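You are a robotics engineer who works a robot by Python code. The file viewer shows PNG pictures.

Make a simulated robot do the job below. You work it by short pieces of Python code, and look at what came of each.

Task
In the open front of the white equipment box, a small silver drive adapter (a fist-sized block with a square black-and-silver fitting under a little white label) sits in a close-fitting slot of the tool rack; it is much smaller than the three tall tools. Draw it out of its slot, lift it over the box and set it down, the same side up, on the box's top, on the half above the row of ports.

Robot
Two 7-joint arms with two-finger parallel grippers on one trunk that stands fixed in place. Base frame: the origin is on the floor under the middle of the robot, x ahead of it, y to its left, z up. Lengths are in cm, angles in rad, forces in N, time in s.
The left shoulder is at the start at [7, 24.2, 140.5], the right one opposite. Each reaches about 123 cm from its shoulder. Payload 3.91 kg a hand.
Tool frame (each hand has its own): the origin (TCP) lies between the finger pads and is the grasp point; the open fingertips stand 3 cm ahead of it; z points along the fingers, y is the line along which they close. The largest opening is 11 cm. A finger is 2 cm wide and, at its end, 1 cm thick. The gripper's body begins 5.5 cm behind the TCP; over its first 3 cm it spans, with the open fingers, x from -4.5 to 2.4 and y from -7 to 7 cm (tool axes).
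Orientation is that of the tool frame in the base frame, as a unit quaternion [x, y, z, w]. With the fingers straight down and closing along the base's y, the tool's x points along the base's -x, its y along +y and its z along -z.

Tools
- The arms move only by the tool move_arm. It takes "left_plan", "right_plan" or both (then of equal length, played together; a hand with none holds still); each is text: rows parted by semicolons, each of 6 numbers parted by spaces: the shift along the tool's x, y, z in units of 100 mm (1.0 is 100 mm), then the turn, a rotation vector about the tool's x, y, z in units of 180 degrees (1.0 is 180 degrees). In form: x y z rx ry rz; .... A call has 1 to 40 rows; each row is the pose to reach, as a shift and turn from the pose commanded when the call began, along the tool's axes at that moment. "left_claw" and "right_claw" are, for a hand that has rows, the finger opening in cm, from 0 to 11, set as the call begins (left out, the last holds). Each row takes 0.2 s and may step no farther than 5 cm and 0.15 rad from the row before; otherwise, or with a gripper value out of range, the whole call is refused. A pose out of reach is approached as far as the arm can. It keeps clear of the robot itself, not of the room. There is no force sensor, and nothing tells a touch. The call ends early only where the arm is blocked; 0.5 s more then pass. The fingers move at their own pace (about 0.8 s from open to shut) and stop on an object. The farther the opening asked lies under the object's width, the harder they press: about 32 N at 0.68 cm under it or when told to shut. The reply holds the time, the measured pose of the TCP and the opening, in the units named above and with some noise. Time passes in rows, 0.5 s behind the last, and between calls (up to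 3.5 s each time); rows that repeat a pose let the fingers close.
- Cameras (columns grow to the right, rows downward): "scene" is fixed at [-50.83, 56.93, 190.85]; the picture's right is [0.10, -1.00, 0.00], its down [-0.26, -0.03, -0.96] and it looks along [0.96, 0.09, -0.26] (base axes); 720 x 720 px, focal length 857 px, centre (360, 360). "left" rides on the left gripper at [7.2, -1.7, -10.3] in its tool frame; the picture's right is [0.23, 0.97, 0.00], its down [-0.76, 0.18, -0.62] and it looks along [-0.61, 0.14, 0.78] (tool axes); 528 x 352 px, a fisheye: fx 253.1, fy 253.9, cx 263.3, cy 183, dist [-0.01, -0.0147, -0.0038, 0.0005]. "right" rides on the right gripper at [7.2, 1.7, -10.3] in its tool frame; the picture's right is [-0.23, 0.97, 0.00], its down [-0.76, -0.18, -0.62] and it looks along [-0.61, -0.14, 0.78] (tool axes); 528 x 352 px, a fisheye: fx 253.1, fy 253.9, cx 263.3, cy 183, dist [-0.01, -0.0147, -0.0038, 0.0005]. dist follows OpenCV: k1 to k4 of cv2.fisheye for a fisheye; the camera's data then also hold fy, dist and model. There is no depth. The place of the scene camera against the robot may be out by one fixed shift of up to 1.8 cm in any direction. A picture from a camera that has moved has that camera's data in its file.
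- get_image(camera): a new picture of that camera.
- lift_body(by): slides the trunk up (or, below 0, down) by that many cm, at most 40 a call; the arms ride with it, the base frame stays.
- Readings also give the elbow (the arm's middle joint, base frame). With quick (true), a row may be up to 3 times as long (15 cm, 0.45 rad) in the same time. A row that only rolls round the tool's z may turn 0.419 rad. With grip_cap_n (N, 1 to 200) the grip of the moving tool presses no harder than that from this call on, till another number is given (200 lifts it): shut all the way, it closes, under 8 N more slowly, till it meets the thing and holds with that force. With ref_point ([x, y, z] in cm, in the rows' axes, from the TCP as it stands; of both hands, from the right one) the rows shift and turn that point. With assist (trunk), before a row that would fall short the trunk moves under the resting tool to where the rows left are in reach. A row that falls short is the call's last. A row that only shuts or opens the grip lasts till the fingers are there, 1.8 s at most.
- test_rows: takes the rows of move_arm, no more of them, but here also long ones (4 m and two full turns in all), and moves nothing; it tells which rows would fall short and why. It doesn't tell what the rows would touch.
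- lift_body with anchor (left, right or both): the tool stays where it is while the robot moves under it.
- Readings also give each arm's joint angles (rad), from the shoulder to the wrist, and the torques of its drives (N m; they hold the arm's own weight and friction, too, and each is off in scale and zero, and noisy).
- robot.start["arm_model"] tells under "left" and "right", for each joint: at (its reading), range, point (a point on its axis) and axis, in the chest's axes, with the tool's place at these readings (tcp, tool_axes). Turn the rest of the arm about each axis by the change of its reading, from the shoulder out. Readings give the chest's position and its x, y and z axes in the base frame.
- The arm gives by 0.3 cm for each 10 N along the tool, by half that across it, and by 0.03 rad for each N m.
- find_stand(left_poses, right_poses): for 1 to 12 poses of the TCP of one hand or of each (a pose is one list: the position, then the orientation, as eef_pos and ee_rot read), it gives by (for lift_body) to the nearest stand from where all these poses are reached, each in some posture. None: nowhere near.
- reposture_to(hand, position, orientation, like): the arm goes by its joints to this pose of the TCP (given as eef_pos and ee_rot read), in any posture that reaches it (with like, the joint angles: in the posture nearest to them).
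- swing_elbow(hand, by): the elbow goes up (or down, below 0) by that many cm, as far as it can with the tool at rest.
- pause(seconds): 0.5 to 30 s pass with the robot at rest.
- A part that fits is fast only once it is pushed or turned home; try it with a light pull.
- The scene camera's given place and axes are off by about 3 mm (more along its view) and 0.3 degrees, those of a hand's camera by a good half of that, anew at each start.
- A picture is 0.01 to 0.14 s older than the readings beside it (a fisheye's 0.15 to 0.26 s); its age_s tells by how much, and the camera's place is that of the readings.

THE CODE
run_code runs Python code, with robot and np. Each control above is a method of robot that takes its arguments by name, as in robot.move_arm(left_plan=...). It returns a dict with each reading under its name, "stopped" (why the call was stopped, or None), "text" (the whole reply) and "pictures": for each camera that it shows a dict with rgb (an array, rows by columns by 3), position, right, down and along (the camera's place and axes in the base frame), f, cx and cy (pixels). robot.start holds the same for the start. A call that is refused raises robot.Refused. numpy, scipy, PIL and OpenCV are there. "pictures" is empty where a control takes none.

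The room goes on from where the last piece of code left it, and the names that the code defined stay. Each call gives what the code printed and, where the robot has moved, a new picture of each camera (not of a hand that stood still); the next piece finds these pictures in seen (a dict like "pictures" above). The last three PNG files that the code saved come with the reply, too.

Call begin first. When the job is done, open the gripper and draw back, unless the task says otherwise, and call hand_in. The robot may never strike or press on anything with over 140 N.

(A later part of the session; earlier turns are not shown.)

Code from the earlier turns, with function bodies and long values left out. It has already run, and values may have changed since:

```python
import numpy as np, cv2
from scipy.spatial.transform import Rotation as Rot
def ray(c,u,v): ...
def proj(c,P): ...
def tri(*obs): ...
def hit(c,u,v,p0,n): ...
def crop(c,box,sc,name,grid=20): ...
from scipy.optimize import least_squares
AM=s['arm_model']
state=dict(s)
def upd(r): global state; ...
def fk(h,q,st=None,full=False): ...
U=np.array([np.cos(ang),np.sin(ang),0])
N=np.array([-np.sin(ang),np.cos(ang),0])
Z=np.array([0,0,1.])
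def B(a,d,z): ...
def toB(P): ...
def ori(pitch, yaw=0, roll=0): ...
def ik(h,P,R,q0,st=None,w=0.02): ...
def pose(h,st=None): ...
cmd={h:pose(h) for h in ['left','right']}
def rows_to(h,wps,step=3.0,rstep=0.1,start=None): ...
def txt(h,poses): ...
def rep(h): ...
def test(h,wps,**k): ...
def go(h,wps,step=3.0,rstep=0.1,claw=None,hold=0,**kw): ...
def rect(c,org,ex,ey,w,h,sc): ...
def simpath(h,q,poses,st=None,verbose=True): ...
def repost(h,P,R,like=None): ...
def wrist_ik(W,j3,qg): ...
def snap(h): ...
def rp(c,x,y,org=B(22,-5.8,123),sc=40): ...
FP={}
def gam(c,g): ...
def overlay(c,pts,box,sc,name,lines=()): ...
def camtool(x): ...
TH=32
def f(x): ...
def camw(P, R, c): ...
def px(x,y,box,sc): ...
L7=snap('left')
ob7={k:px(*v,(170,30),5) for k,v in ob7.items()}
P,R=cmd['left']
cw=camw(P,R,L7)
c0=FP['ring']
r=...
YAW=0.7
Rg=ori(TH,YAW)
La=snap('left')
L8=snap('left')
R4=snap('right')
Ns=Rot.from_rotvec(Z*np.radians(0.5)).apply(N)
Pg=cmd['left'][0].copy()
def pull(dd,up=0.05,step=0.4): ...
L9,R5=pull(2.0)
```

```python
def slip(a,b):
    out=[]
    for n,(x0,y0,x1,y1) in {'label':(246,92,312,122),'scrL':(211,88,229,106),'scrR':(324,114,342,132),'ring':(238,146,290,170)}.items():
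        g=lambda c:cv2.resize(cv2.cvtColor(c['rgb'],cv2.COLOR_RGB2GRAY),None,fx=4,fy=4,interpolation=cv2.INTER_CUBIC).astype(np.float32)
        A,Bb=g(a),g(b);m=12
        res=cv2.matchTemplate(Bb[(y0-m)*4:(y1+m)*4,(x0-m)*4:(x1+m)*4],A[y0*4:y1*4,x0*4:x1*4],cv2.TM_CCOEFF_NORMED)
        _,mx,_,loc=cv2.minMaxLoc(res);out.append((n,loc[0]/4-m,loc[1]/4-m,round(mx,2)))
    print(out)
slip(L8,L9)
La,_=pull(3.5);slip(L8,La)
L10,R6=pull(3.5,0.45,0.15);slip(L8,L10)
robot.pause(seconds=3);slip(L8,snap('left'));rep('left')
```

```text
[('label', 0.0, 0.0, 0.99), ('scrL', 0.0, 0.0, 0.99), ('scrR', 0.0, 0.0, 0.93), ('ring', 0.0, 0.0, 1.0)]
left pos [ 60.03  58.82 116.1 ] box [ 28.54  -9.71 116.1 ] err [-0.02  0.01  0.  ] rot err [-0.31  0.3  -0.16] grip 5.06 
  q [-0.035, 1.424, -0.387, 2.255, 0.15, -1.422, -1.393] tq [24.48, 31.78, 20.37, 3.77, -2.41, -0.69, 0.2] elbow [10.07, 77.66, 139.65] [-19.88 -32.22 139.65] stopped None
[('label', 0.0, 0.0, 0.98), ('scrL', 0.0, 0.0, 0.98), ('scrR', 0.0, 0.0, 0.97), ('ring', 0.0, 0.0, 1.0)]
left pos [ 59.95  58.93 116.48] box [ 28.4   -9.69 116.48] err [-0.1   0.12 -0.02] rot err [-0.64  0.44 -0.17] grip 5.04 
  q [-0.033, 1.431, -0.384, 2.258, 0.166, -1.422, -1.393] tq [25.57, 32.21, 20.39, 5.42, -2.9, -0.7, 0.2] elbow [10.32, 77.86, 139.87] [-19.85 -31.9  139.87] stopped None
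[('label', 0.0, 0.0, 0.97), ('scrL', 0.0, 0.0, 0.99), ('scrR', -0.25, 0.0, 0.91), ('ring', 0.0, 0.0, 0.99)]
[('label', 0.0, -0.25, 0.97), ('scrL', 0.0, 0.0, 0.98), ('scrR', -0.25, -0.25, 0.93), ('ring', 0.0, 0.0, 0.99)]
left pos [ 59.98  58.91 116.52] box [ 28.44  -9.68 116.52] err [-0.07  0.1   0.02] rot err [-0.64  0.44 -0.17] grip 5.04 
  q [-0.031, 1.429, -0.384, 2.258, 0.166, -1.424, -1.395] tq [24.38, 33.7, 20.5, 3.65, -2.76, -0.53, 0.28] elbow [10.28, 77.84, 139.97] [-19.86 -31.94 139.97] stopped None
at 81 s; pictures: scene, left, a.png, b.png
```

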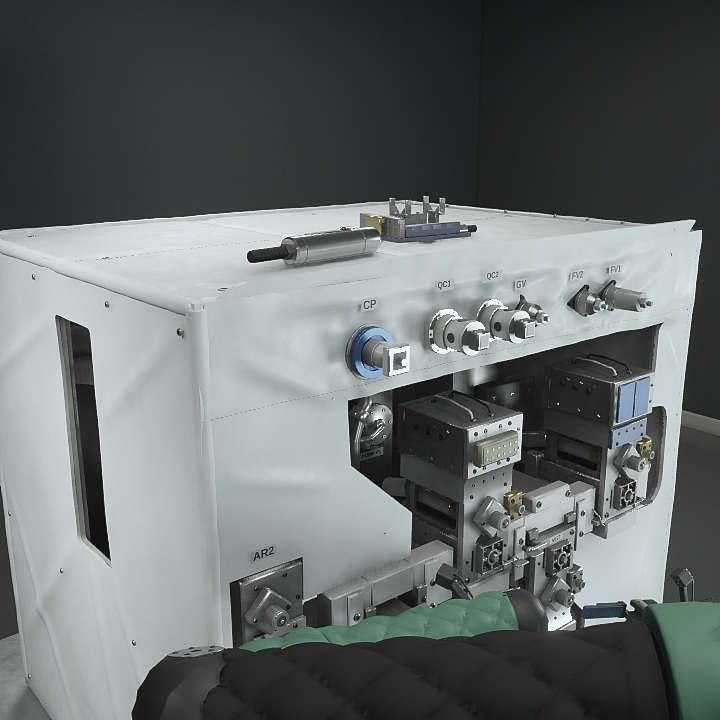

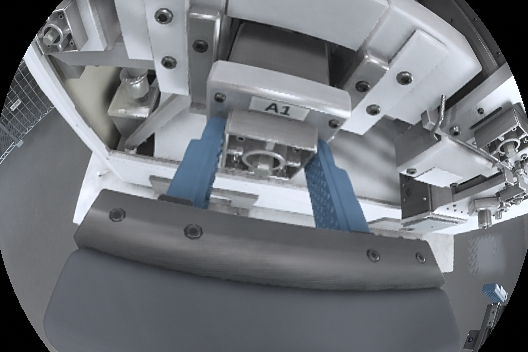

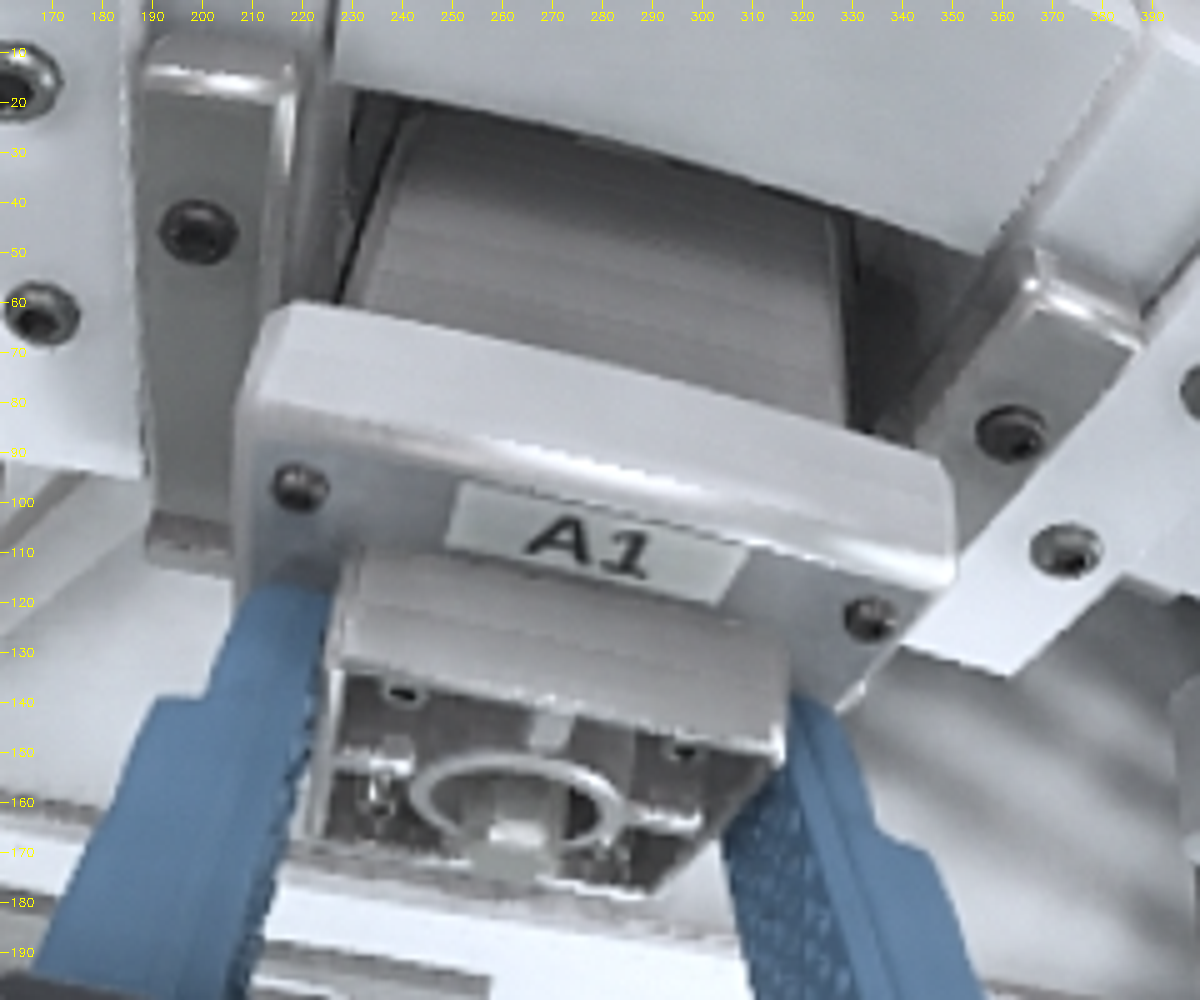

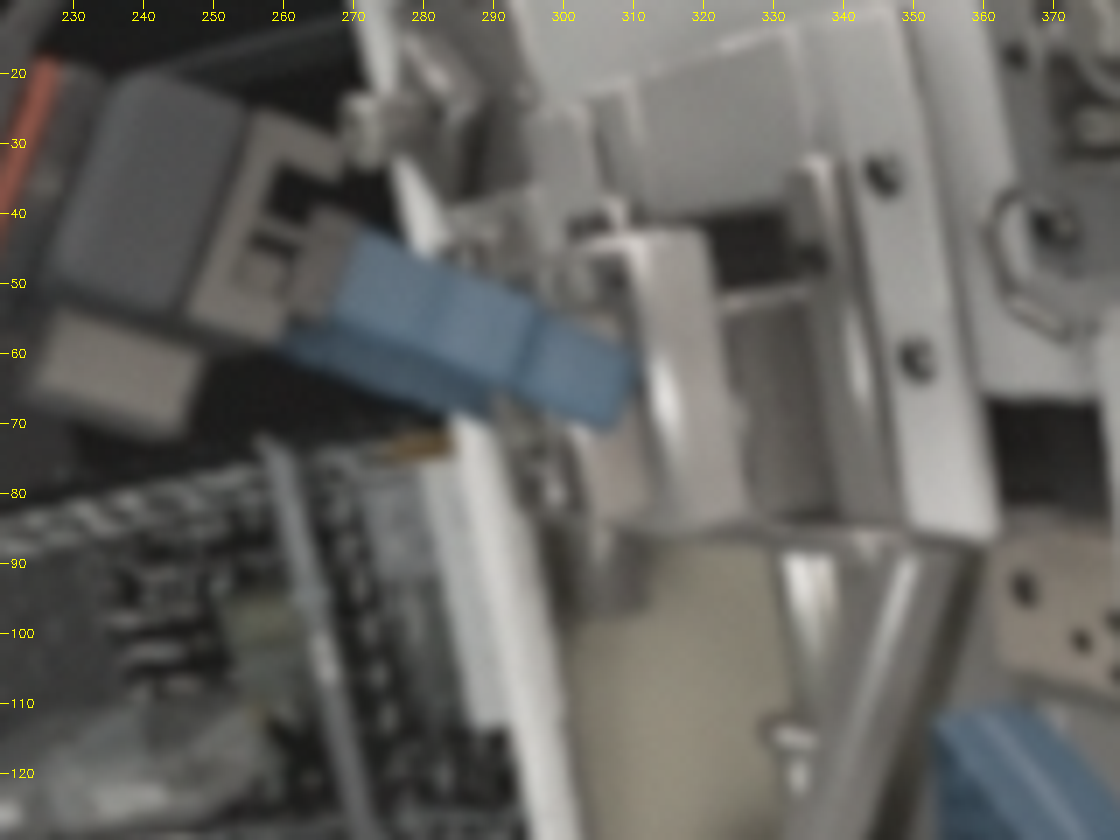

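```python
L11,R7=pull(6.5,0.4,0.5);slip(L8,L11)
```

```text
left pos [ 58.    56.61 116.52] box [ 28.69 -12.7  116.52] err [ 0.08 -0.09  0.07] rot err [-0.16  0.09 -0.26] grip 5.04 
  q [-0.045, 1.424, -0.398, 2.314, 0.131, -1.482, -1.37] tq [23.11, 33.66, 22.17, 4.61, -2.94, -0.64, 0.3] elbow [9.88, 77.66, 139.27] [-20.01 -32.36 139.27] stopped None
[('label', 0.25, -0.25, 0.97), ('scrL', 0.0, 0.0, 0.98), ('scrR', 0.25, -0.25, 0.91), ('ring', 0.0, 0.0, 0.99)]
at 84 s; pictures: scene, left, a.png, b.png
```

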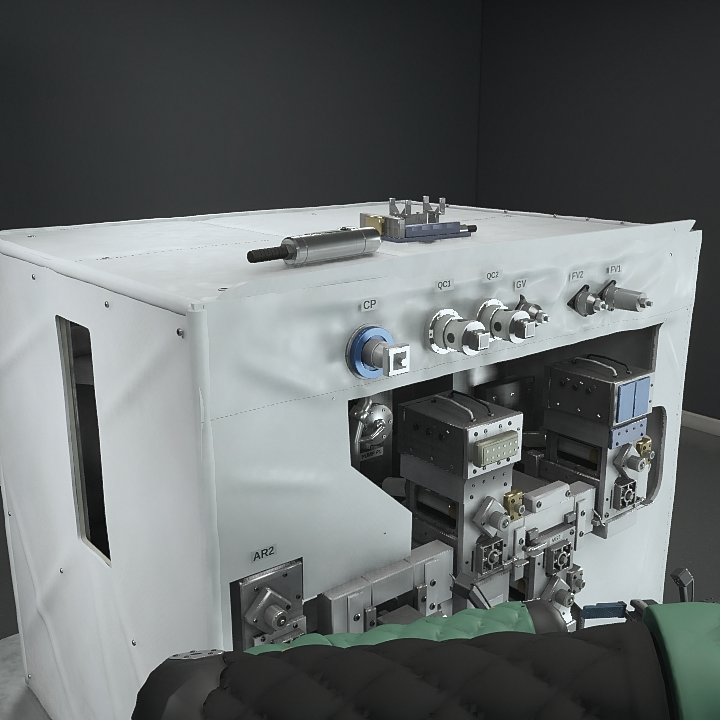

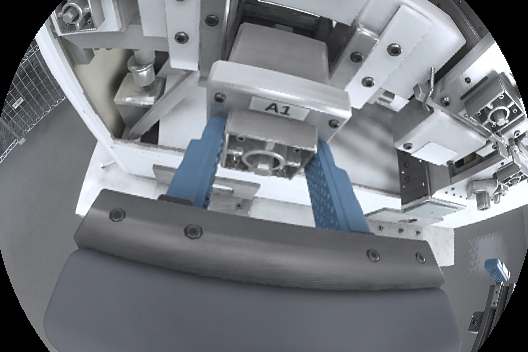

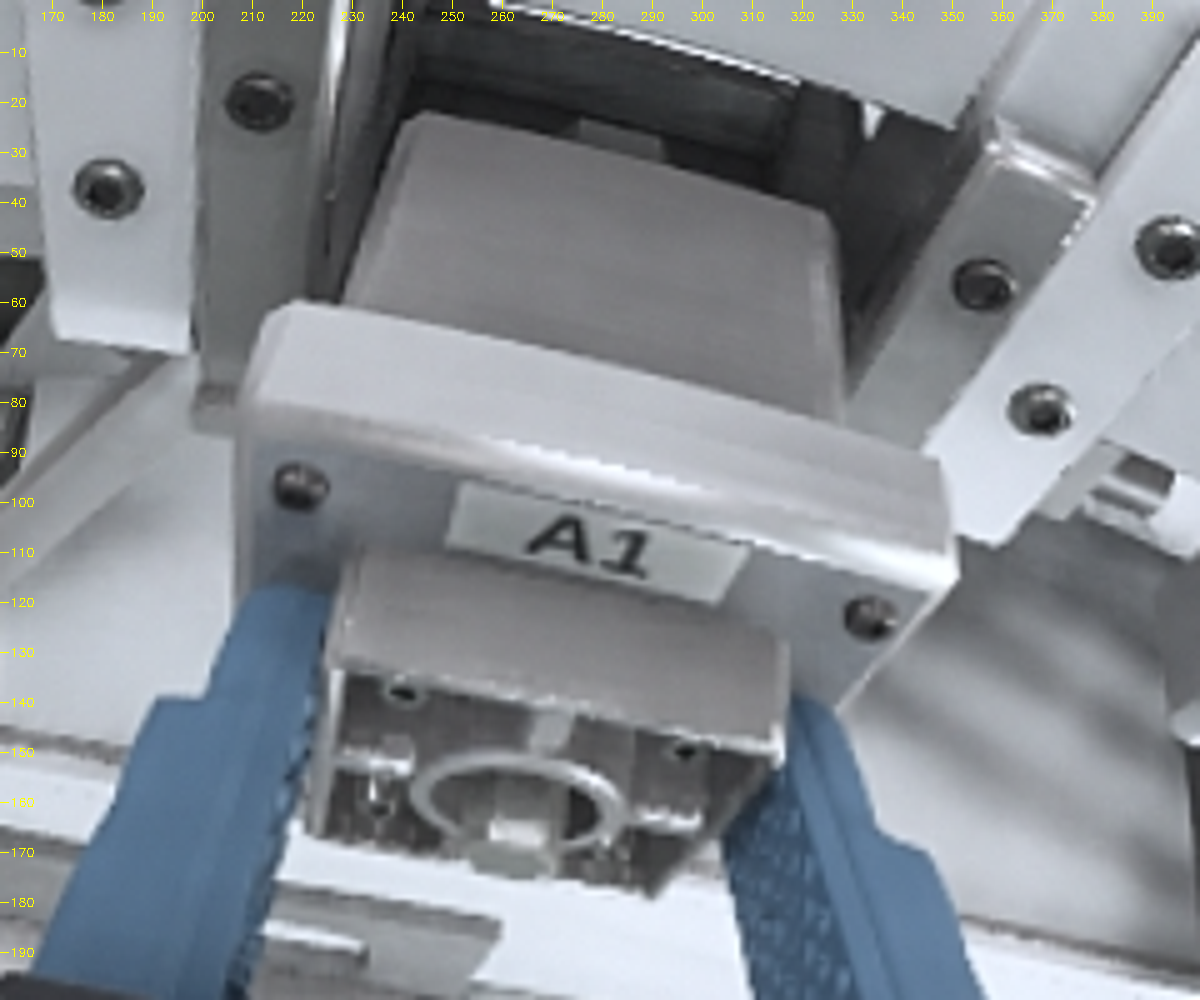

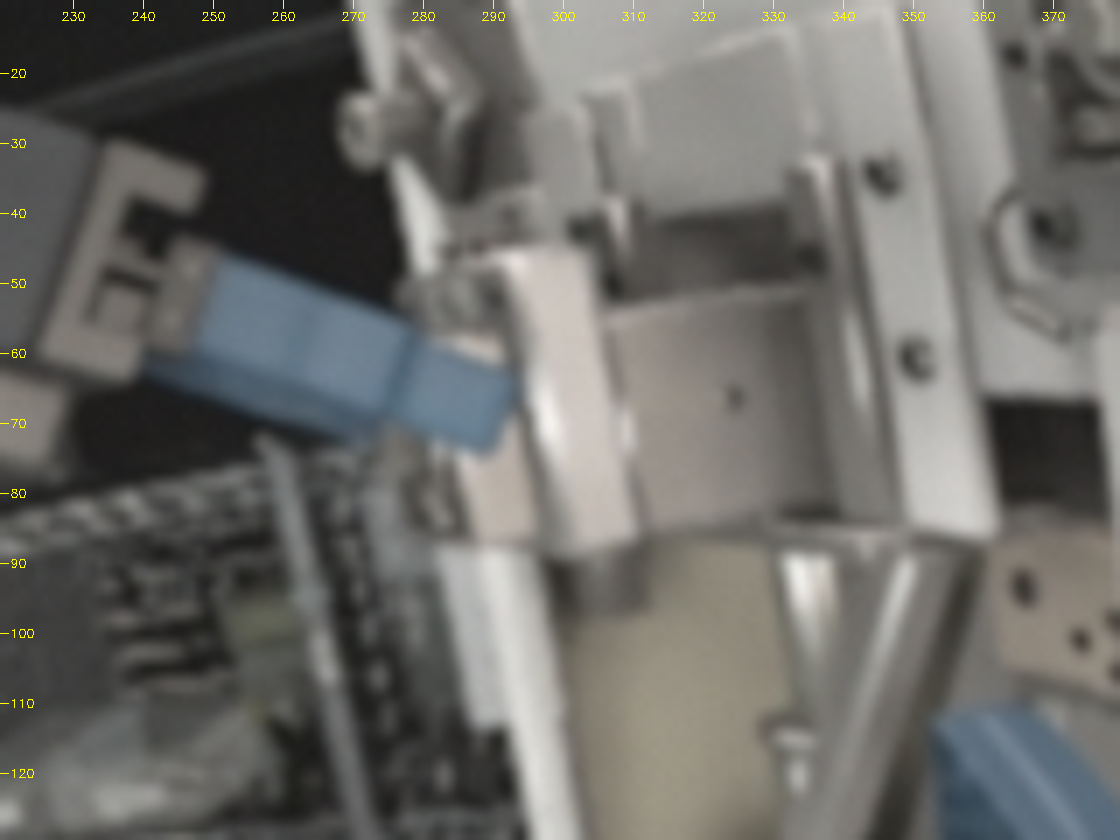

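```python
L12,R8=pull(11,0.4,0.6);slip(L8,L12)
```

```text
left pos [ 54.75  53.62 116.56] box [ 28.56 -17.12 116.56] err [0.02 0.1  0.11] rot err [-0.16  0.09 -0.26] grip 5.04 
  q [-0.072, 1.424, -0.417, 2.396, 0.096, -1.555, -1.33] tq [23.94, 29.95, 19.8, 5.76, -2.72, -0.65, 0.24] elbow [9.89, 77.5, 139.64] [-19.89 -32.46 139.64] stopped None
[('label', 0.25, -0.25, 0.98), ('scrL', 0.0, -0.25, 0.98), ('scrR', 0.0, -0.5, 0.86), ('ring', 0.0, -0.25, 0.98)]
at 87 s; pictures: scene, left, a.png, b.png
```

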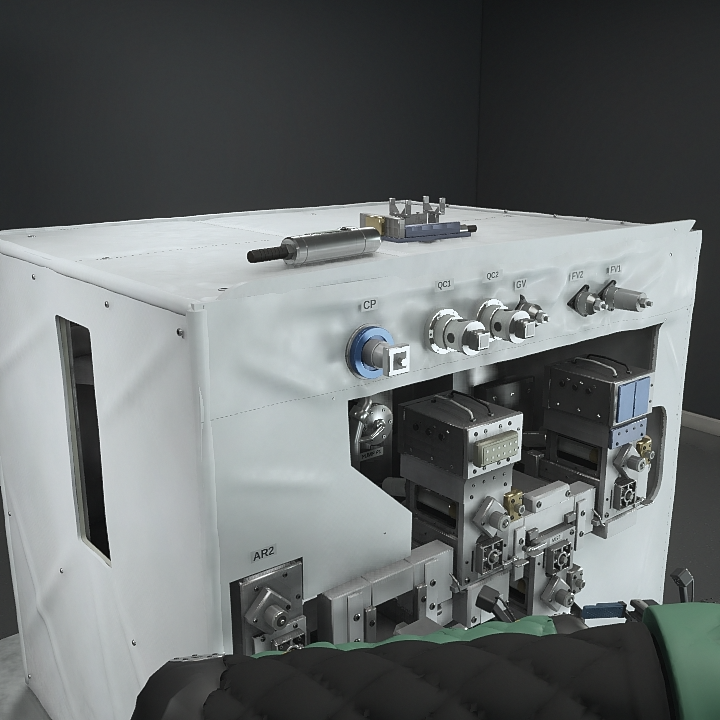

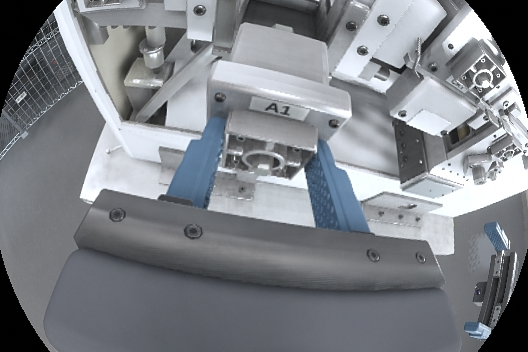

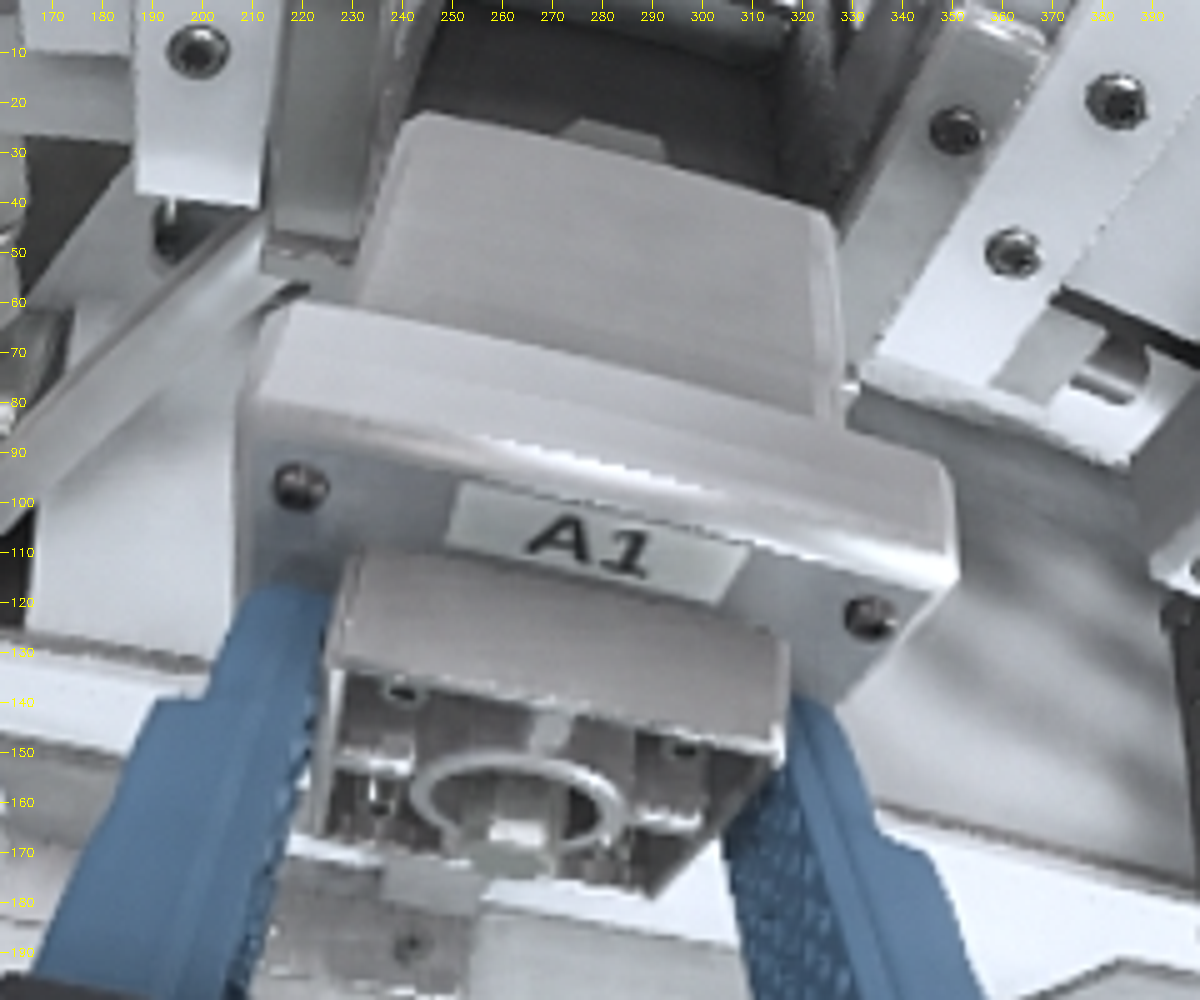

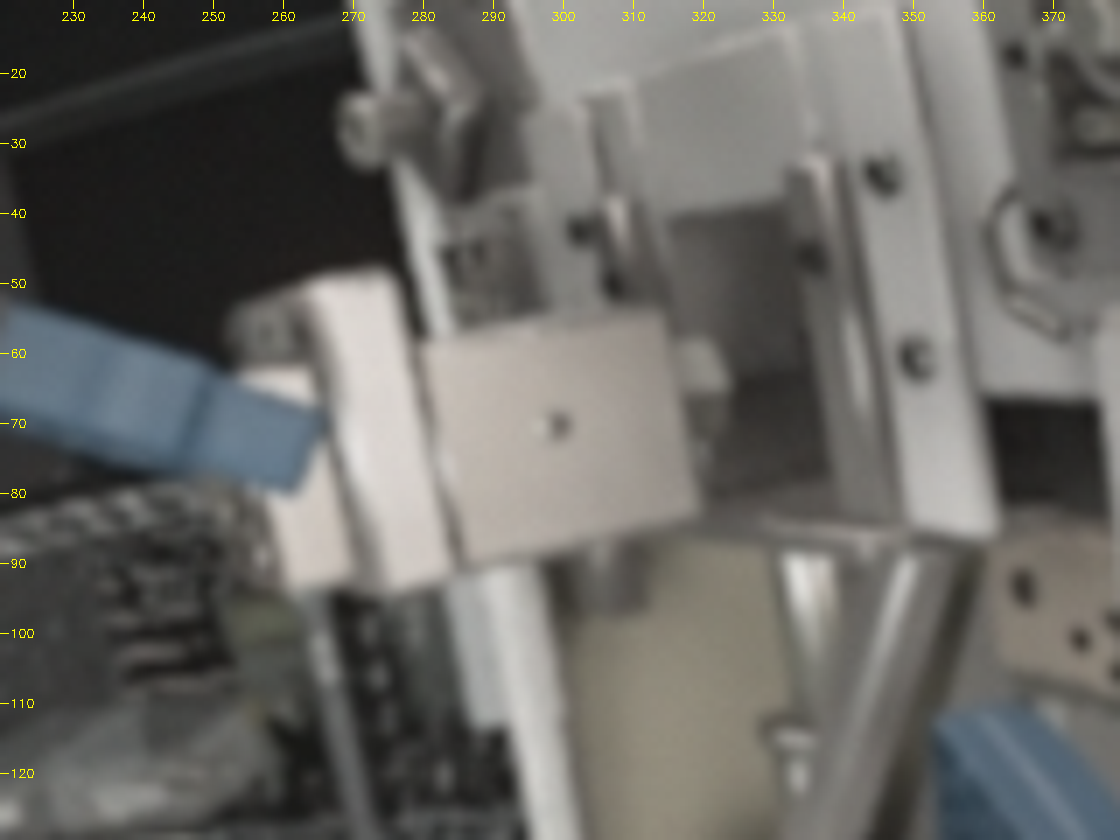

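```python
for n,(x,y),a in [('body rear bottom',(702,514),31.7),('body rear top',(662,310),31.7),('body front bottom',(462,565),31.7),('plate bottom rear',(455,575),32.3),('plate bottom front',(385,597),32.3),('plate top rear',(392,272),32.3),('stub',(730,385),29.3),('fit BR',(292,590),31),('fit TR',(245,372),31),('tip up',(327,410),31.8),('tip low',(295,492),31.8)]:
    print(n,toB(hit(R8,*px(x,y,(220,10),7),B(a,0,0),U)))
P,R=cmd['left'];cw=camw(P,R,L12);print(toB(P))
print([toB(hit(cw,*px(x,y,(160,0),5),[0,0,116.6],Z)) for x,y in [(412,116),(832,215),(355,300),(843,415)]],toB(hit(cw,*px(620,128,(160,0),5),[0,0,115.2],Z)))
go('right',[(B(72,-30,118),ori(-5,60)),(B(90,-36,140),ori(0,50))],step=4,rstep=.14)
wp=[(B(30,-21,116.5),ori(TH,-5)),(B(40,-23,119),ori(TH,-20)),(B(50,-23,128),ori(TH,-28)),(B(56,-23,142),ori(TH,-33)),(B(56,-23,165),ori(TH,-38)),(B(56,-20,186),ori(TH,-35))]
simpath('left',np.array(state['left_joint angles']),rows_to('left',wp,step=12,rstep=.5))
test('left',wp)
```

```text
body rear bottom [ 31.7   -5.74 111.72]
body rear top [ 31.7   -5.77 116.68]
body front bottom [ 31.7  -11.88 111.79]
plate bottom rear [ 32.3  -12.29 111.7 ]
plate bottom front [ 32.3  -13.97 111.61]
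plate top rear [ 32.3  -12.19 118.61]
stub [ 29.3   -3.08 114.46]
fit BR [ 31.   -15.64 112.09]
fit TR [ 31.   -15.52 117.11]
tip up [ 31.8  -14.16 115.9 ]
tip low [ 31.8  -15.27 114.29]
[ 28.62 -17.2  116.45]
[array([ 25.27,  -6.04, 116.6 ]), array([ 31.72,  -5.79, 116.6 ]), array([ 25.37, -10.32, 116.6 ]), array([ 31.76, -10.2 , 116.6 ])] [ 28.5   -2.99 115.2 ]
right pos [ 84.26  -3.72 140.19] box [ 90.17 -36.15 140.19] err [ 0.01 -0.23  0.19] rot err [-0.22 -0.35  0.19] grip 11.02 
  q [1.213, 0.705, -1.194, 1.593, -0.4, 0.841, -1.393] tq [43.47, 6.08, 16.81, 3.64, 1.13, -0.02, -0.26] elbow [48.04, -56.73, 134.75] [102.7  -99.12 134.75] stopped None
[ 30.  -21.  116.5] [-0.07  1.4  -0.45  2.43  0.05 -1.52 -1.38] e 0.00 elbow [-20.02 -33.   137.74] wrist [ 28.6  -37.05 126.58]
[ 40. -23. 119.] [ 0.15  1.21 -0.54  2.43  0.06 -1.45 -1.7 ] e 0.00 elbow [-15.23 -32.41 128.85] wrist [ 34.49 -38.14 129.08]
[ 45.  -23.  123.5] [ 0.31  1.12 -0.56  2.42  0.15 -1.5  -1.84] e 0.00 elbow [-10.47 -30.71 125.66] wrist [ 38.45 -37.72 133.58]
[ 50. -23. 128.] [ 0.47  1.02 -0.58  2.4   0.23 -1.55 -1.97] e 0.00 elbow [ -4.69 -28.68 123.56] wrist [ 42.44 -37.23 138.08]
[ 53. -23. 135.] [ 0.63  0.96 -0.57  2.38  0.35 -1.64 -2.06] e 0.00 elbow [  0.61 -26.16 124.21] wrist [ 44.82 -36.88 145.08]
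[ 56. -23. 142.] [ 0.79  0.88 -0.57  2.35  0.45 -1.72 -2.14] e 0.00 elbow [  6.55 -23.75 125.85] wrist [ 47.23 -36.51 152.08]
[ 56.  -23.  153.5] [ 1.    0.83 -0.51  2.3   0.62 -1.84 -2.23] e 0.00 elbow [ 11.7  -20.85 131.15] wrist [ 46.64 -36.12 163.58]
[ 56. -23. 165.] [ 1.21  0.77 -0.48  2.2   0.75 -1.95 -2.31] e 0.00 elbow [ 17.14 -18.83 137.88] wrist [ 46.08 -35.7  175.08]
[ 56.  -21.5 175.5] [ 1.44  0.75 -0.54  2.05  0.82 -2.   -2.34] e 0.00 elbow [ 19.55 -17.85 146.75] wrist [ 46.42 -34.45 185.58]
[ 56. -20. 186.] [ 1.68  0.73 -0.66  1.86  0.89 -2.   -2.37] e 0.00 elbow [ 20.27 -18.38 156.28] wrist [ 46.76 -33.2  196.08]
every row is in reach
at 91 s; pictures: scene, right
```

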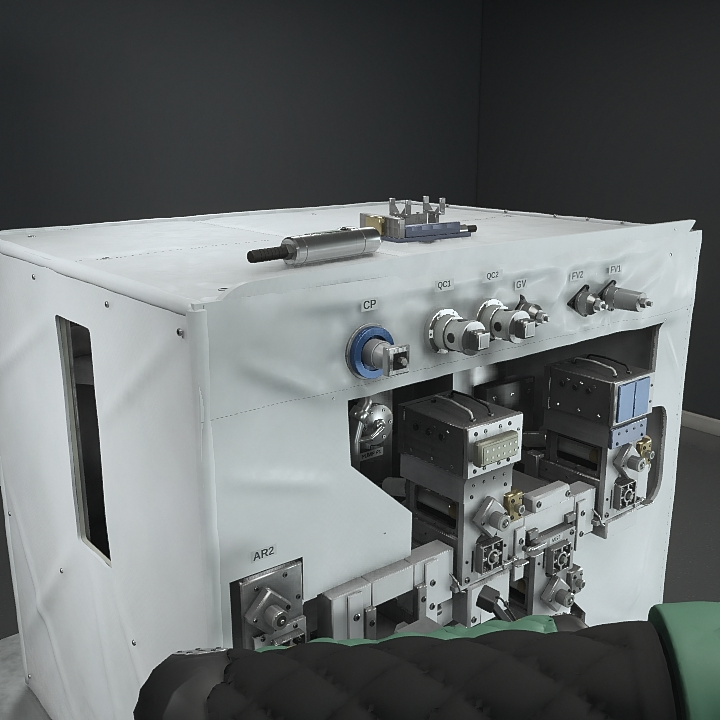

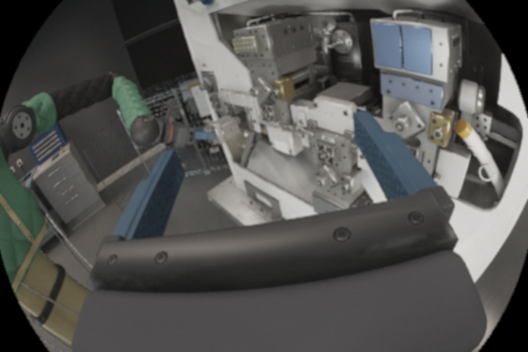

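```python
Pc,Rc=cmd['left']
Rl=ori(0,YAW)
def adapter_pts(P,R):
    loc=[(-3.3,11.4,-4.8),(3.3,11.4,-4.8),(0,14.3,-2),(-3.8,3.1,-4.8),(3.8,3.1,-4.8)]
    return np.array([P+R@Rg.T@(Rl[:,1]*a+Rl[:,2]*d+Z*z) for a,d,z in loc])
wp=[(B(31,-22,116.5),ori(TH,-10)),(B(41,-25.5,117),ori(TH,-33)),(B(53,-28,126),ori(TH,-45)),(B(60,-28,142),ori(TH,-45)),(B(60,-28,165),ori(TH,-48)),(B(58,-26,186),ori(TH,-45))]
simpath('left',np.array(state['left_joint angles']),rows_to('left',wp,step=12,rstep=.5))
for P,R in wp: print(toB(adapter_pts(P,R))[:3].tolist())
test('left',wp)
```

```text
[ 31.  -22.  116.5] [-0.08  1.41 -0.46  2.45  0.02 -1.46 -1.4 ] e 0.00 elbow [-20.17 -32.94 138.44] wrist [ 28.21 -37.87 126.58]
[ 41.  -25.5 117. ] [ 0.08  1.27 -0.55  2.45  0.04 -1.22 -1.74] e 0.00 elbow [-17.25 -32.83 131.45] wrist [ 32.23 -39.01 127.08]
[ 47.   -26.75 121.5 ] [ 0.27  1.16 -0.59  2.45  0.17 -1.27 -1.93] e 0.00 elbow [-12.32 -31.22 126.98] wrist [ 36.86 -39.27 131.58]
[ 53. -28. 126.] [ 0.45  1.04 -0.63  2.43  0.29 -1.32 -2.09] e 0.00 elbow [ -5.81 -29.07 123.83] wrist [ 41.61 -39.39 136.08]
[ 56.5 -28.  134. ] [ 0.64  0.95 -0.62  2.42  0.42 -1.49 -2.15] e 0.00 elbow [  1.26 -26.09 123.93] wrist [ 45.11 -39.39 144.08]
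[ 60. -28. 142.] [ 0.83  0.84 -0.63  2.37  0.52 -1.63 -2.2 ] e 0.00 elbow [  9.17 -23.35 125.77] wrist [ 48.61 -39.39 152.08]
[ 60.  -28.  153.5] [ 1.04  0.79 -0.57  2.32  0.7  -1.77 -2.26] e 0.00 elbow [ 14.64 -20.57 131.51] wrist [ 48.31 -39.09 163.58]
[ 60. -28. 165.] [ 1.25  0.72 -0.53  2.22  0.84 -1.89 -2.32] e 0.00 elbow [ 20.13 -18.83 138.62] wrist [ 48.03 -38.78 175.08]
[ 59.  -27.  175.5] [ 1.43  0.67 -0.52  2.09  0.9  -1.98 -2.36] e 0.00 elbow [ 23.58 -18.29 146.21] wrist [ 47.31 -38.09 185.58]
[ 58. -26. 186.] [ 1.66  0.67 -0.6   1.92  0.98 -2.   -2.39] e 0.00 elbow [ 23.54 -18.67 155.79] wrist [ 46.61 -37.39 196.08]
[[29.73, -10.2, 111.7], [36.23, -11.35, 111.7], [33.48, -7.92, 114.5]]
[[44.44, -14.14, 112.2], [49.98, -17.74, 112.2], [48.79, -13.51, 115.0]]
[[58.73, -17.61, 121.2], [63.39, -22.27, 121.2], [63.11, -17.89, 124.0]]
[[65.73, -17.61, 137.2], [70.39, -22.27, 137.2], [70.11, -17.89, 140.0]]
[[66.26, -17.92, 160.2], [70.68, -22.82, 160.2], [70.63, -18.43, 163.0]]
[[63.73, -15.61, 181.2], [68.39, -20.27, 181.2], [68.11, -15.89, 184.0]]
every row is in reach
at 91 s; pictures: scene
```

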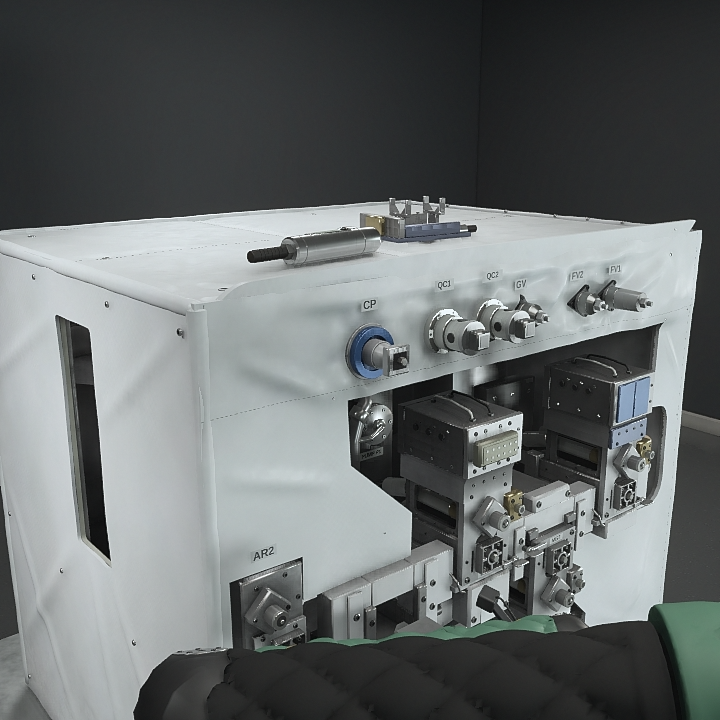

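```python
r=go('left',[(Pg-Ns*13.5+Z*.4,Rg)]+wp[:2],step=1.0,rstep=.04)
slip(L8,robot.get_image(camera='left')['pictures']['left'])
if not r['stopped']:
    r=go('left',wp[2:4],step=1.5,rstep=.04)
    slip(L8,robot.get_image(camera='left')['pictures']['left'])
```

```text
left pos [ 57.49  38.83 116.99] box [ 41.04 -25.51 116.99] err [ 0.02 -0.04 -0.01] rot err [ 0.12  0.09 -0.04] grip 5.04 
  q [0.065, 1.286, -0.539, 2.471, 0.026, -1.232, -1.728] tq [24.23, 26.59, 18.89, 9.78, -2.83, 0.04, 0.12] elbow [11.13, 75.59, 132.06] [-17.66 -32.91 132.06] stopped None
[('label', 0.25, -0.25, 0.94), ('scrL', 0.0, 0.0, 0.9), ('scrR', -0.25, -0.25, 0.83), ('ring', 0.25, -0.25, 0.81)]
left pos [ 69.    23.46 142.04] box [ 60.08 -28.04 142.04] err [ 0.03 -0.08  0.04] rot err [ 0.13  0.   -0.11] grip 5.04 
  q [0.822, 0.838, -0.599, 2.403, 0.522, -1.662, -2.21] tq [40.5, 8.36, 17.96, 2.39, -2.14, 1.36, 0.21] elbow [36.54, 63.01, 125.72] [  9.11 -23.56 125.72] stopped None
[('label', 0.25, -0.25, 0.95), ('scrL', 0.25, 0.0, 0.91), ('scrR', 0.0, -0.25, 0.83), ('ring', 0.25, -0.5, 0.8)]
at 101 s; pictures: scene, right, left
```

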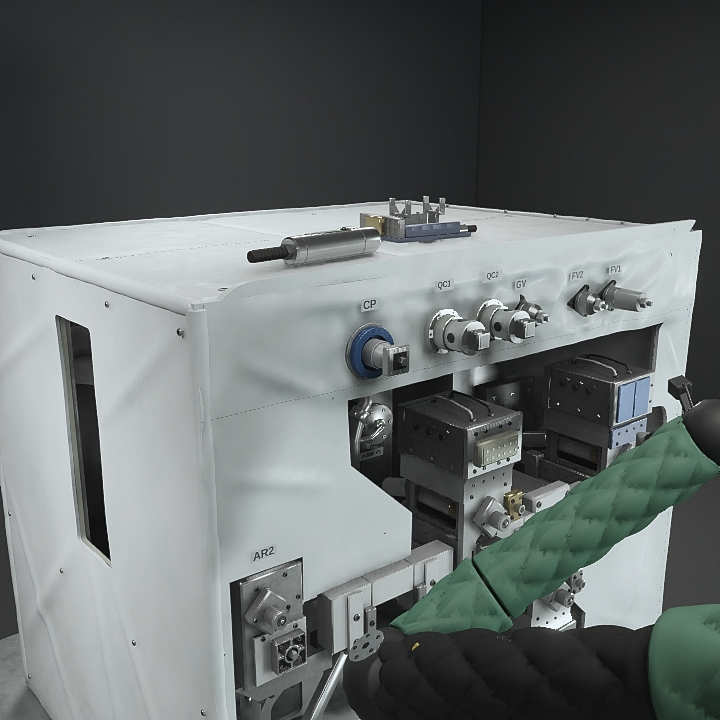

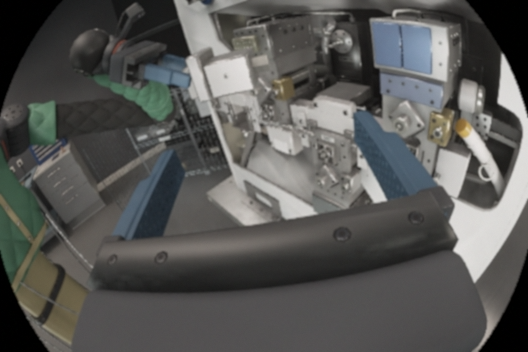

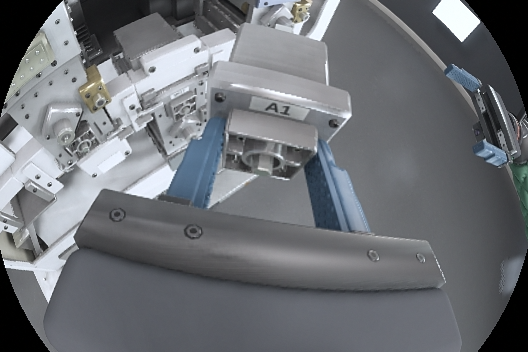

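```python
obst={'CP':(26.5,-6,161,4),'QC1':(40.5,-7,161,3.5),'QC2':(50.5,-7,161,3.5)}
def clear(pts):
    e,w=toB(pts[3]),toB(pts[5]);t=np.linspace(0,1,30)[:,None];seg=e+(w-e)*t
    out={k:round(float(np.linalg.norm(seg-np.array(v[:3]),axis=1).min()-v[3]),1) for k,v in obst.items()}
    out['face']=round(float(np.hypot(np.minimum(seg[:,1],0),np.maximum(seg[:,2]-172.5,0)).min()),1);return out
def ik_elb(P,R,ez,q0):
    rg=np.array(AM['left']['range'])
    def f(q):
        p,T,pts=fk('left',q,full=True)
        return np.r_[p-P,30*Rot.from_matrix(T@R.T).as_rotvec(),.3*(pts[3][2]-ez)]
    r=least_squares(f,np.clip(q0,rg[:,0]+.02,rg[:,1]-.02),bounds=(rg[:,0]+.01,rg[:,1]-.01));return r.x,np.linalg.norm(r.fun[:6])
for P,R in [(B(60,-28,165),ori(TH,-48)),(B(58,-26,186),ori(TH,-45)),(B(58,5,174),ori(TH,-25)),(B(60,7,174),ori(TH,-40))]:
    q=np.array([1.3,.72,-.55,2.1,.84,-1.8,-2.3])
    for ez in [140,150,160,170,180]:
        q,e=ik_elb(P,R,ez,q);pts=fk('left',q,full=True)[2];print(toB(P),q.round(2),round(e,2),toB(pts[3]),clear(pts))
    print()
```

```text
[ 60. -28. 165.] [ 1.27  0.76 -0.56  2.23  0.87 -1.85 -2.29] 0.0 [ 18.69 -18.44 140.  ] {'CP': 17.3, 'QC1': 19.4, 'QC2': 24.1, 'face': 18.4}
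[ 60. -28. 165.] [ 1.53  0.95 -0.91  2.23  1.01 -1.63 -2.12] 0.0 [ 10.   -18.03 150.  ] {'CP': 15.2, 'QC1': 20.8, 'QC2': 26.1, 'face': 18.0}
[ 60. -28. 165.] [ 1.92  1.05 -1.37  2.23  1.1  -1.42 -2.  ] 0.0 [  4.05 -20.24 160.  ] {'CP': 18.2, 'QC1': 23.9, 'QC2': 28.5, 'face': 20.2}
[ 60. -28. 165.] [ 2.36  1.04 -1.88  2.23  1.17 -1.2  -1.9 ] 0.0 [  0.31 -24.56 170.  ] {'CP': 23.5, 'QC1': 27.4, 'QC2': 30.4, 'face': 24.6}
[ 60. -28. 165.] [ 2.72  0.92 -2.32  2.23  1.22 -0.97 -1.8 ] 0.0 [ -1.17 -31.03 180.  ] {'CP': 29.5, 'QC1': 30.3, 'QC2': 31.3, 'face': 31.9}

[ 58. -26. 186.] [ 1.57  0.64 -0.49  1.95  0.91 -2.   -2.44] 2.0 [ 25.72 -18.53 152.3 ] {'CP': 11.0, 'QC1': 15.0, 'QC2': 22.0, 'face': 18.5}
[ 58. -26. 186.] [ 1.63  0.66 -0.55  1.93  0.96 -2.   -2.4 ] 0.73 [ 24.29 -18.49 154.57] {'CP': 10.1, 'QC1': 15.7, 'QC2': 23.0, 'face': 18.5}
[ 58. -26. 186.] [ 1.78  0.79 -0.79  1.92  1.11 -1.86 -2.3 ] 0.0 [ 17.34 -18.77 160.  ] {'CP': 11.7, 'QC1': 20.6, 'QC2': 28.0, 'face': 18.8}
[ 58. -26. 186.] [ 2.19  0.94 -1.34  1.92  1.33 -1.56 -2.19] 0.0 [  6.42 -22.89 170.  ] {'CP': 23.0, 'QC1': 30.7, 'QC2': 36.4, 'face': 22.9}
[ 58. -26. 186.] [ 2.66  0.92 -1.94  1.92  1.51 -1.26 -2.14] 0.0 [ -0.31 -30.66 180.  ] {'CP': 34.0, 'QC1': 38.3, 'QC2': 41.6, 'face': 31.6}

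[ 58.   5. 174.] [ 1.3   0.53 -0.24  1.55  0.29 -1.8  -2.82] 0.0 [ 29.93 -20.11 140.  ] {'CP': 11.9, 'QC1': 4.4, 'QC2': 8.2, 'face': 12.0}
[ 58.   5. 174.] [ 1.53  0.84 -0.78  1.55  0.71 -1.61 -2.47] 0.0 [ 15.43 -17.65 150.  ] {'CP': 5.0, 'QC1': 7.8, 'QC2': 13.5, 'face': 12.0}
[ 58.   5. 174.] [ 1.88  0.97 -1.33  1.55  0.95 -1.41 -2.3 ] 0.0 [  8.42 -19.38 160.  ] {'CP': 8.8, 'QC1': 12.8, 'QC2': 16.9, 'face': 13.3}
[ 58.   5. 174.] [ 2.27  0.96 -1.9   1.55  1.15 -1.2  -2.17] 0.0 [  5.12 -23.17 170.  ] {'CP': 14.9, 'QC1': 16.7, 'QC2': 18.8, 'face': 15.0}
[ 58.   5. 174.] [ 2.58  0.83 -2.4   1.55  1.35 -0.96 -2.08] 0.0 [  5.16 -28.83 180.  ] {'CP': 20.8, 'QC1': 19.7, 'QC2': 19.7, 'face': 15.0}

[ 60.   7. 174.] [ 1.31  0.53 -0.19  1.47  0.5  -1.69 -2.99] 0.05 [ 29.94 -20.04 140.42] {'CP': 10.3, 'QC1': 2.3, 'QC2': 7.7, 'face': 8.8}
[ 60.   7. 174.] [ 1.52  0.85 -0.76  1.47  0.9  -1.44 -2.7 ] 0.0 [ 15.12 -17.66 150.  ] {'CP': 3.4, 'QC1': 7.3, 'QC2': 13.7, 'face': 9.0}
[ 60.   7. 174.] [ 1.88  0.97 -1.34  1.47  1.15 -1.21 -2.55] 0.0 [  8.09 -19.43 160.  ] {'CP': 7.8, 'QC1': 12.4, 'QC2': 17.0, 'face': 10.5}
[ 60.   7. 174.] [ 2.27  0.96 -1.94  1.47  1.36 -0.98 -2.47] 0.0 [  5.05 -23.19 170.  ] {'CP': 13.9, 'QC1': 16.2, 'QC2': 18.8, 'face': 12.4}
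[ 60.   7. 174.] [ 2.57  0.82 -2.45  1.47  1.6  -0.73 -2.44] 0.0 [  5.58 -28.73 180.  ] {'CP': 19.7, 'QC1': 19.0, 'QC2': 19.6, 'face': 12.8}
at 101 s; pictures: none, as the robot has not moved
```

```python
r=go('left',wp[4:5],step=1.5,rstep=.04)
if not r['stopped']:
    upd(robot.swing_elbow(hand='left',by=160-state['left_elbow'][2]));rep('left')
    slip(L8,robot.get_image(camera='left')['pictures']['left'])
    r=go('left',wp[5:6],step=1.5,rstep=.04)
    L13=snap('left');slip(L8,L13)
```

```text
left pos [ 69.11  23.63 165.12] box [ 60.03 -27.84 165.12] err [0.14 0.09 0.12] rot err [-0.04  0.2  -0.1 ] grip 5.04 
  q [1.353, 0.824, -0.651, 2.248, 0.93, -1.805, -2.218] tq [46.44, -0.64, 18.16, -5.67, -2.63, 1.11, -0.01] elbow [45.25, 62.38, 143.58] [ 15.65 -17.78 143.58] stopped None
left pos [ 69.12  23.63 165.11] box [ 60.04 -27.83 165.11] err [0.15 0.09 0.11] rot err [-0.09  0.21 -0.25] grip 5.04 
  q [1.379, 0.833, -0.67, 2.241, 0.944, -1.798, -2.211] tq [45.84, -2.07, 17.28, -5.46, -2.33, 1.21, 0.11] elbow [44.86, 62.85, 144.03] [ 15.04 -17.73 144.03] stopped None
[('label', 0.0, -0.25, 0.94), ('scrL', 0.25, -0.25, 0.92), ('scrR', 0.0, -0.5, 0.79), ('ring', 0.25, -0.75, 0.73)]
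left pos [ 69.21  26.35 186.1 ] box [ 58.16 -25.87 186.1 ] err [ 0.21 -0.02  0.1 ] rot err [ 0.03  0.1  -0.17] grip 5.04 
  q [1.868, 0.817, -0.869, 1.927, 1.168, -1.833, -2.265] tq [44.36, -10.33, 17.08, -8.15, -2.37, 1.15, 0.3] elbow [43.8, 61.6, 162.15] [ 15.19 -19.36 162.15] stopped None
[('label', 0.0, -0.25, 0.92), ('scrL', 0.25, -0.25, 0.94), ('scrR', 0.0, -0.5, 0.85), ('ring', 0.25, -0.5, 0.73)]
at 111 s; pictures: scene, left
```

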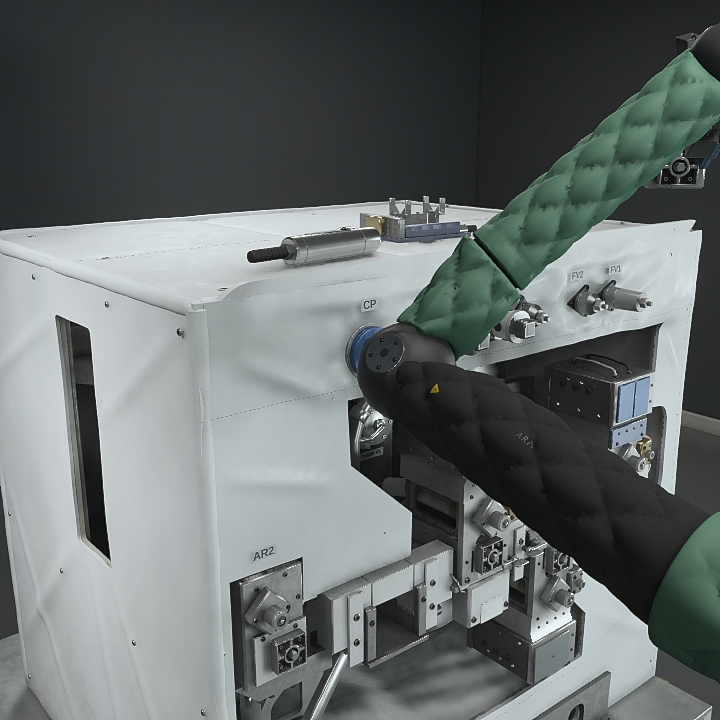

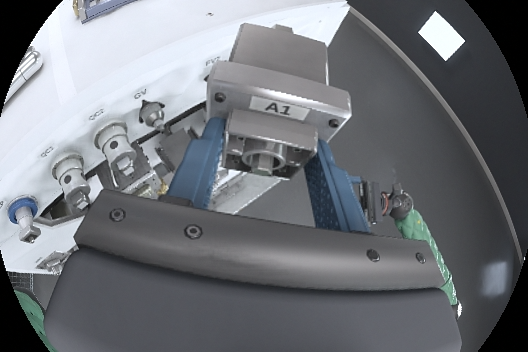

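```python
r=upd(robot.swing_elbow(hand='left',by=14));rep('left');print([l for l in r['text'].split('\n') if 'reach' in l or 'elbow' in l])
slip(L8,robot.get_image(camera='left')['pictures']['left'])
```

```text
left pos [ 69.18  26.39 186.15] box [ 58.11 -25.86 186.15] err [0.18 0.02 0.15] rot err [-0.02  0.2  -0.07] grip 5.04 
  q [2.498, 0.939, -1.693, 1.922, 1.457, -1.398, -2.154] tq [36.56, -23.42, 19.12, -13.77, -2.54, 1.03, 0.1] elbow [28.37, 65.71, 175.8] [  1.46 -27.51 175.8 ] stopped None
['left_elbow: [28.37, 65.71, 175.8]', 'right_elbow: [48.37, -56.65, 135.21]']
[('label', 0.0, -0.25, 0.92), ('scrL', 0.25, -0.25, 0.94), ('scrR', 0.0, -0.5, 0.86), ('ring', 0.25, -0.5, 0.73)]
at 113 s; pictures: scene
```

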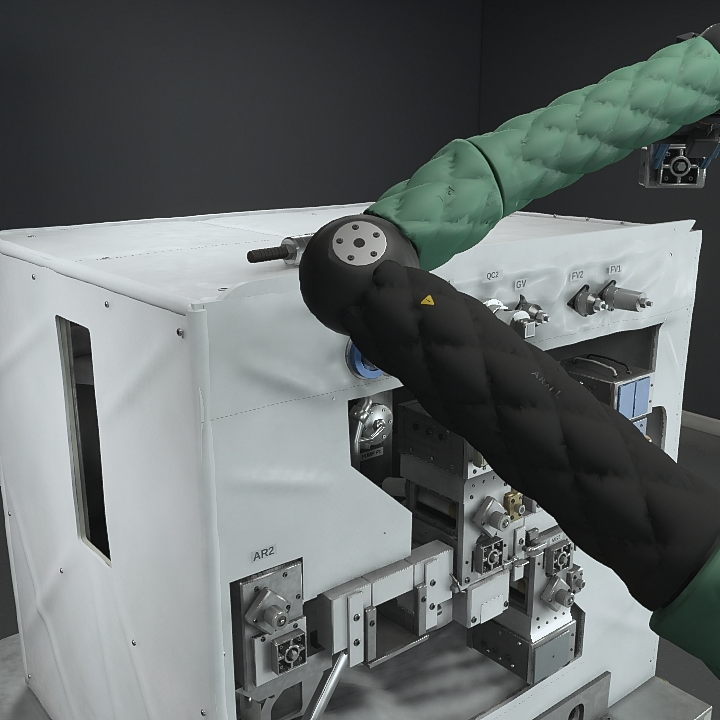

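```python
for a in [29.5,31,33]:
    P=hit(R4,*px(340,428,(220,10),7),B(a,0,0),U);print(a,(Rg.T@(P-Pg)).round(2),(P-Pg)[2].round(2))
Rp=ori(TH,-35)
wpl=[(B(58,-10,185),ori(TH,-40)),(B(58,6,184),Rp)]
test('left',wpl+[(B(58,9.5,173),Rp)])
wpr=[(B(90,-28,165),ori(0,45)),(B(86,-15,181),ori(-8,42))]
simpath('right',np.array(state['right_joint angles']),rows_to('right',wpr,step=12,rstep=.5))
test('right',wpr)
```

```text
29.5 [-4.4   0.89 -5.66] -0.73
31 [-4.57  2.39 -6.1 ] -0.64
33 [-4.79  4.38 -6.67] -0.53
every row is in reach
[ 90.   -33.33 148.33] [ 1.34  0.65 -1.22  1.54 -0.4   0.81 -1.29] e 0.00 elbow [103.43 -95.14 139.05] wrist [104.2  -45.97 148.33]
[ 90.   -30.67 156.67] [ 1.45  0.6  -1.23  1.48 -0.4   0.78 -1.19] e 0.00 elbow [103.38 -92.14 144.07] wrist [103.82 -43.71 156.67]
[ 90. -28. 165.] [ 1.57  0.54 -1.24  1.39 -0.41  0.78 -1.1 ] e 0.00 elbow [102.61 -88.99 149.4 ] wrist [103.44 -41.44 165.  ]
[ 88.  -21.5 173. ] [ 1.64  0.4  -1.22  1.22 -0.39  0.76 -1.08] e 0.00 elbow [ 99.42 -81.78 153.32] wrist [101.05 -35.25 171.68]
[ 86. -15. 181.] [ 1.72  0.23 -1.18  0.98 -0.37  0.77 -1.09] e 0.00 elbow [ 94.24 -74.42 157.82] wrist [ 98.59 -28.98 178.36]
every row is in reach
at 113 s; pictures: scene
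```

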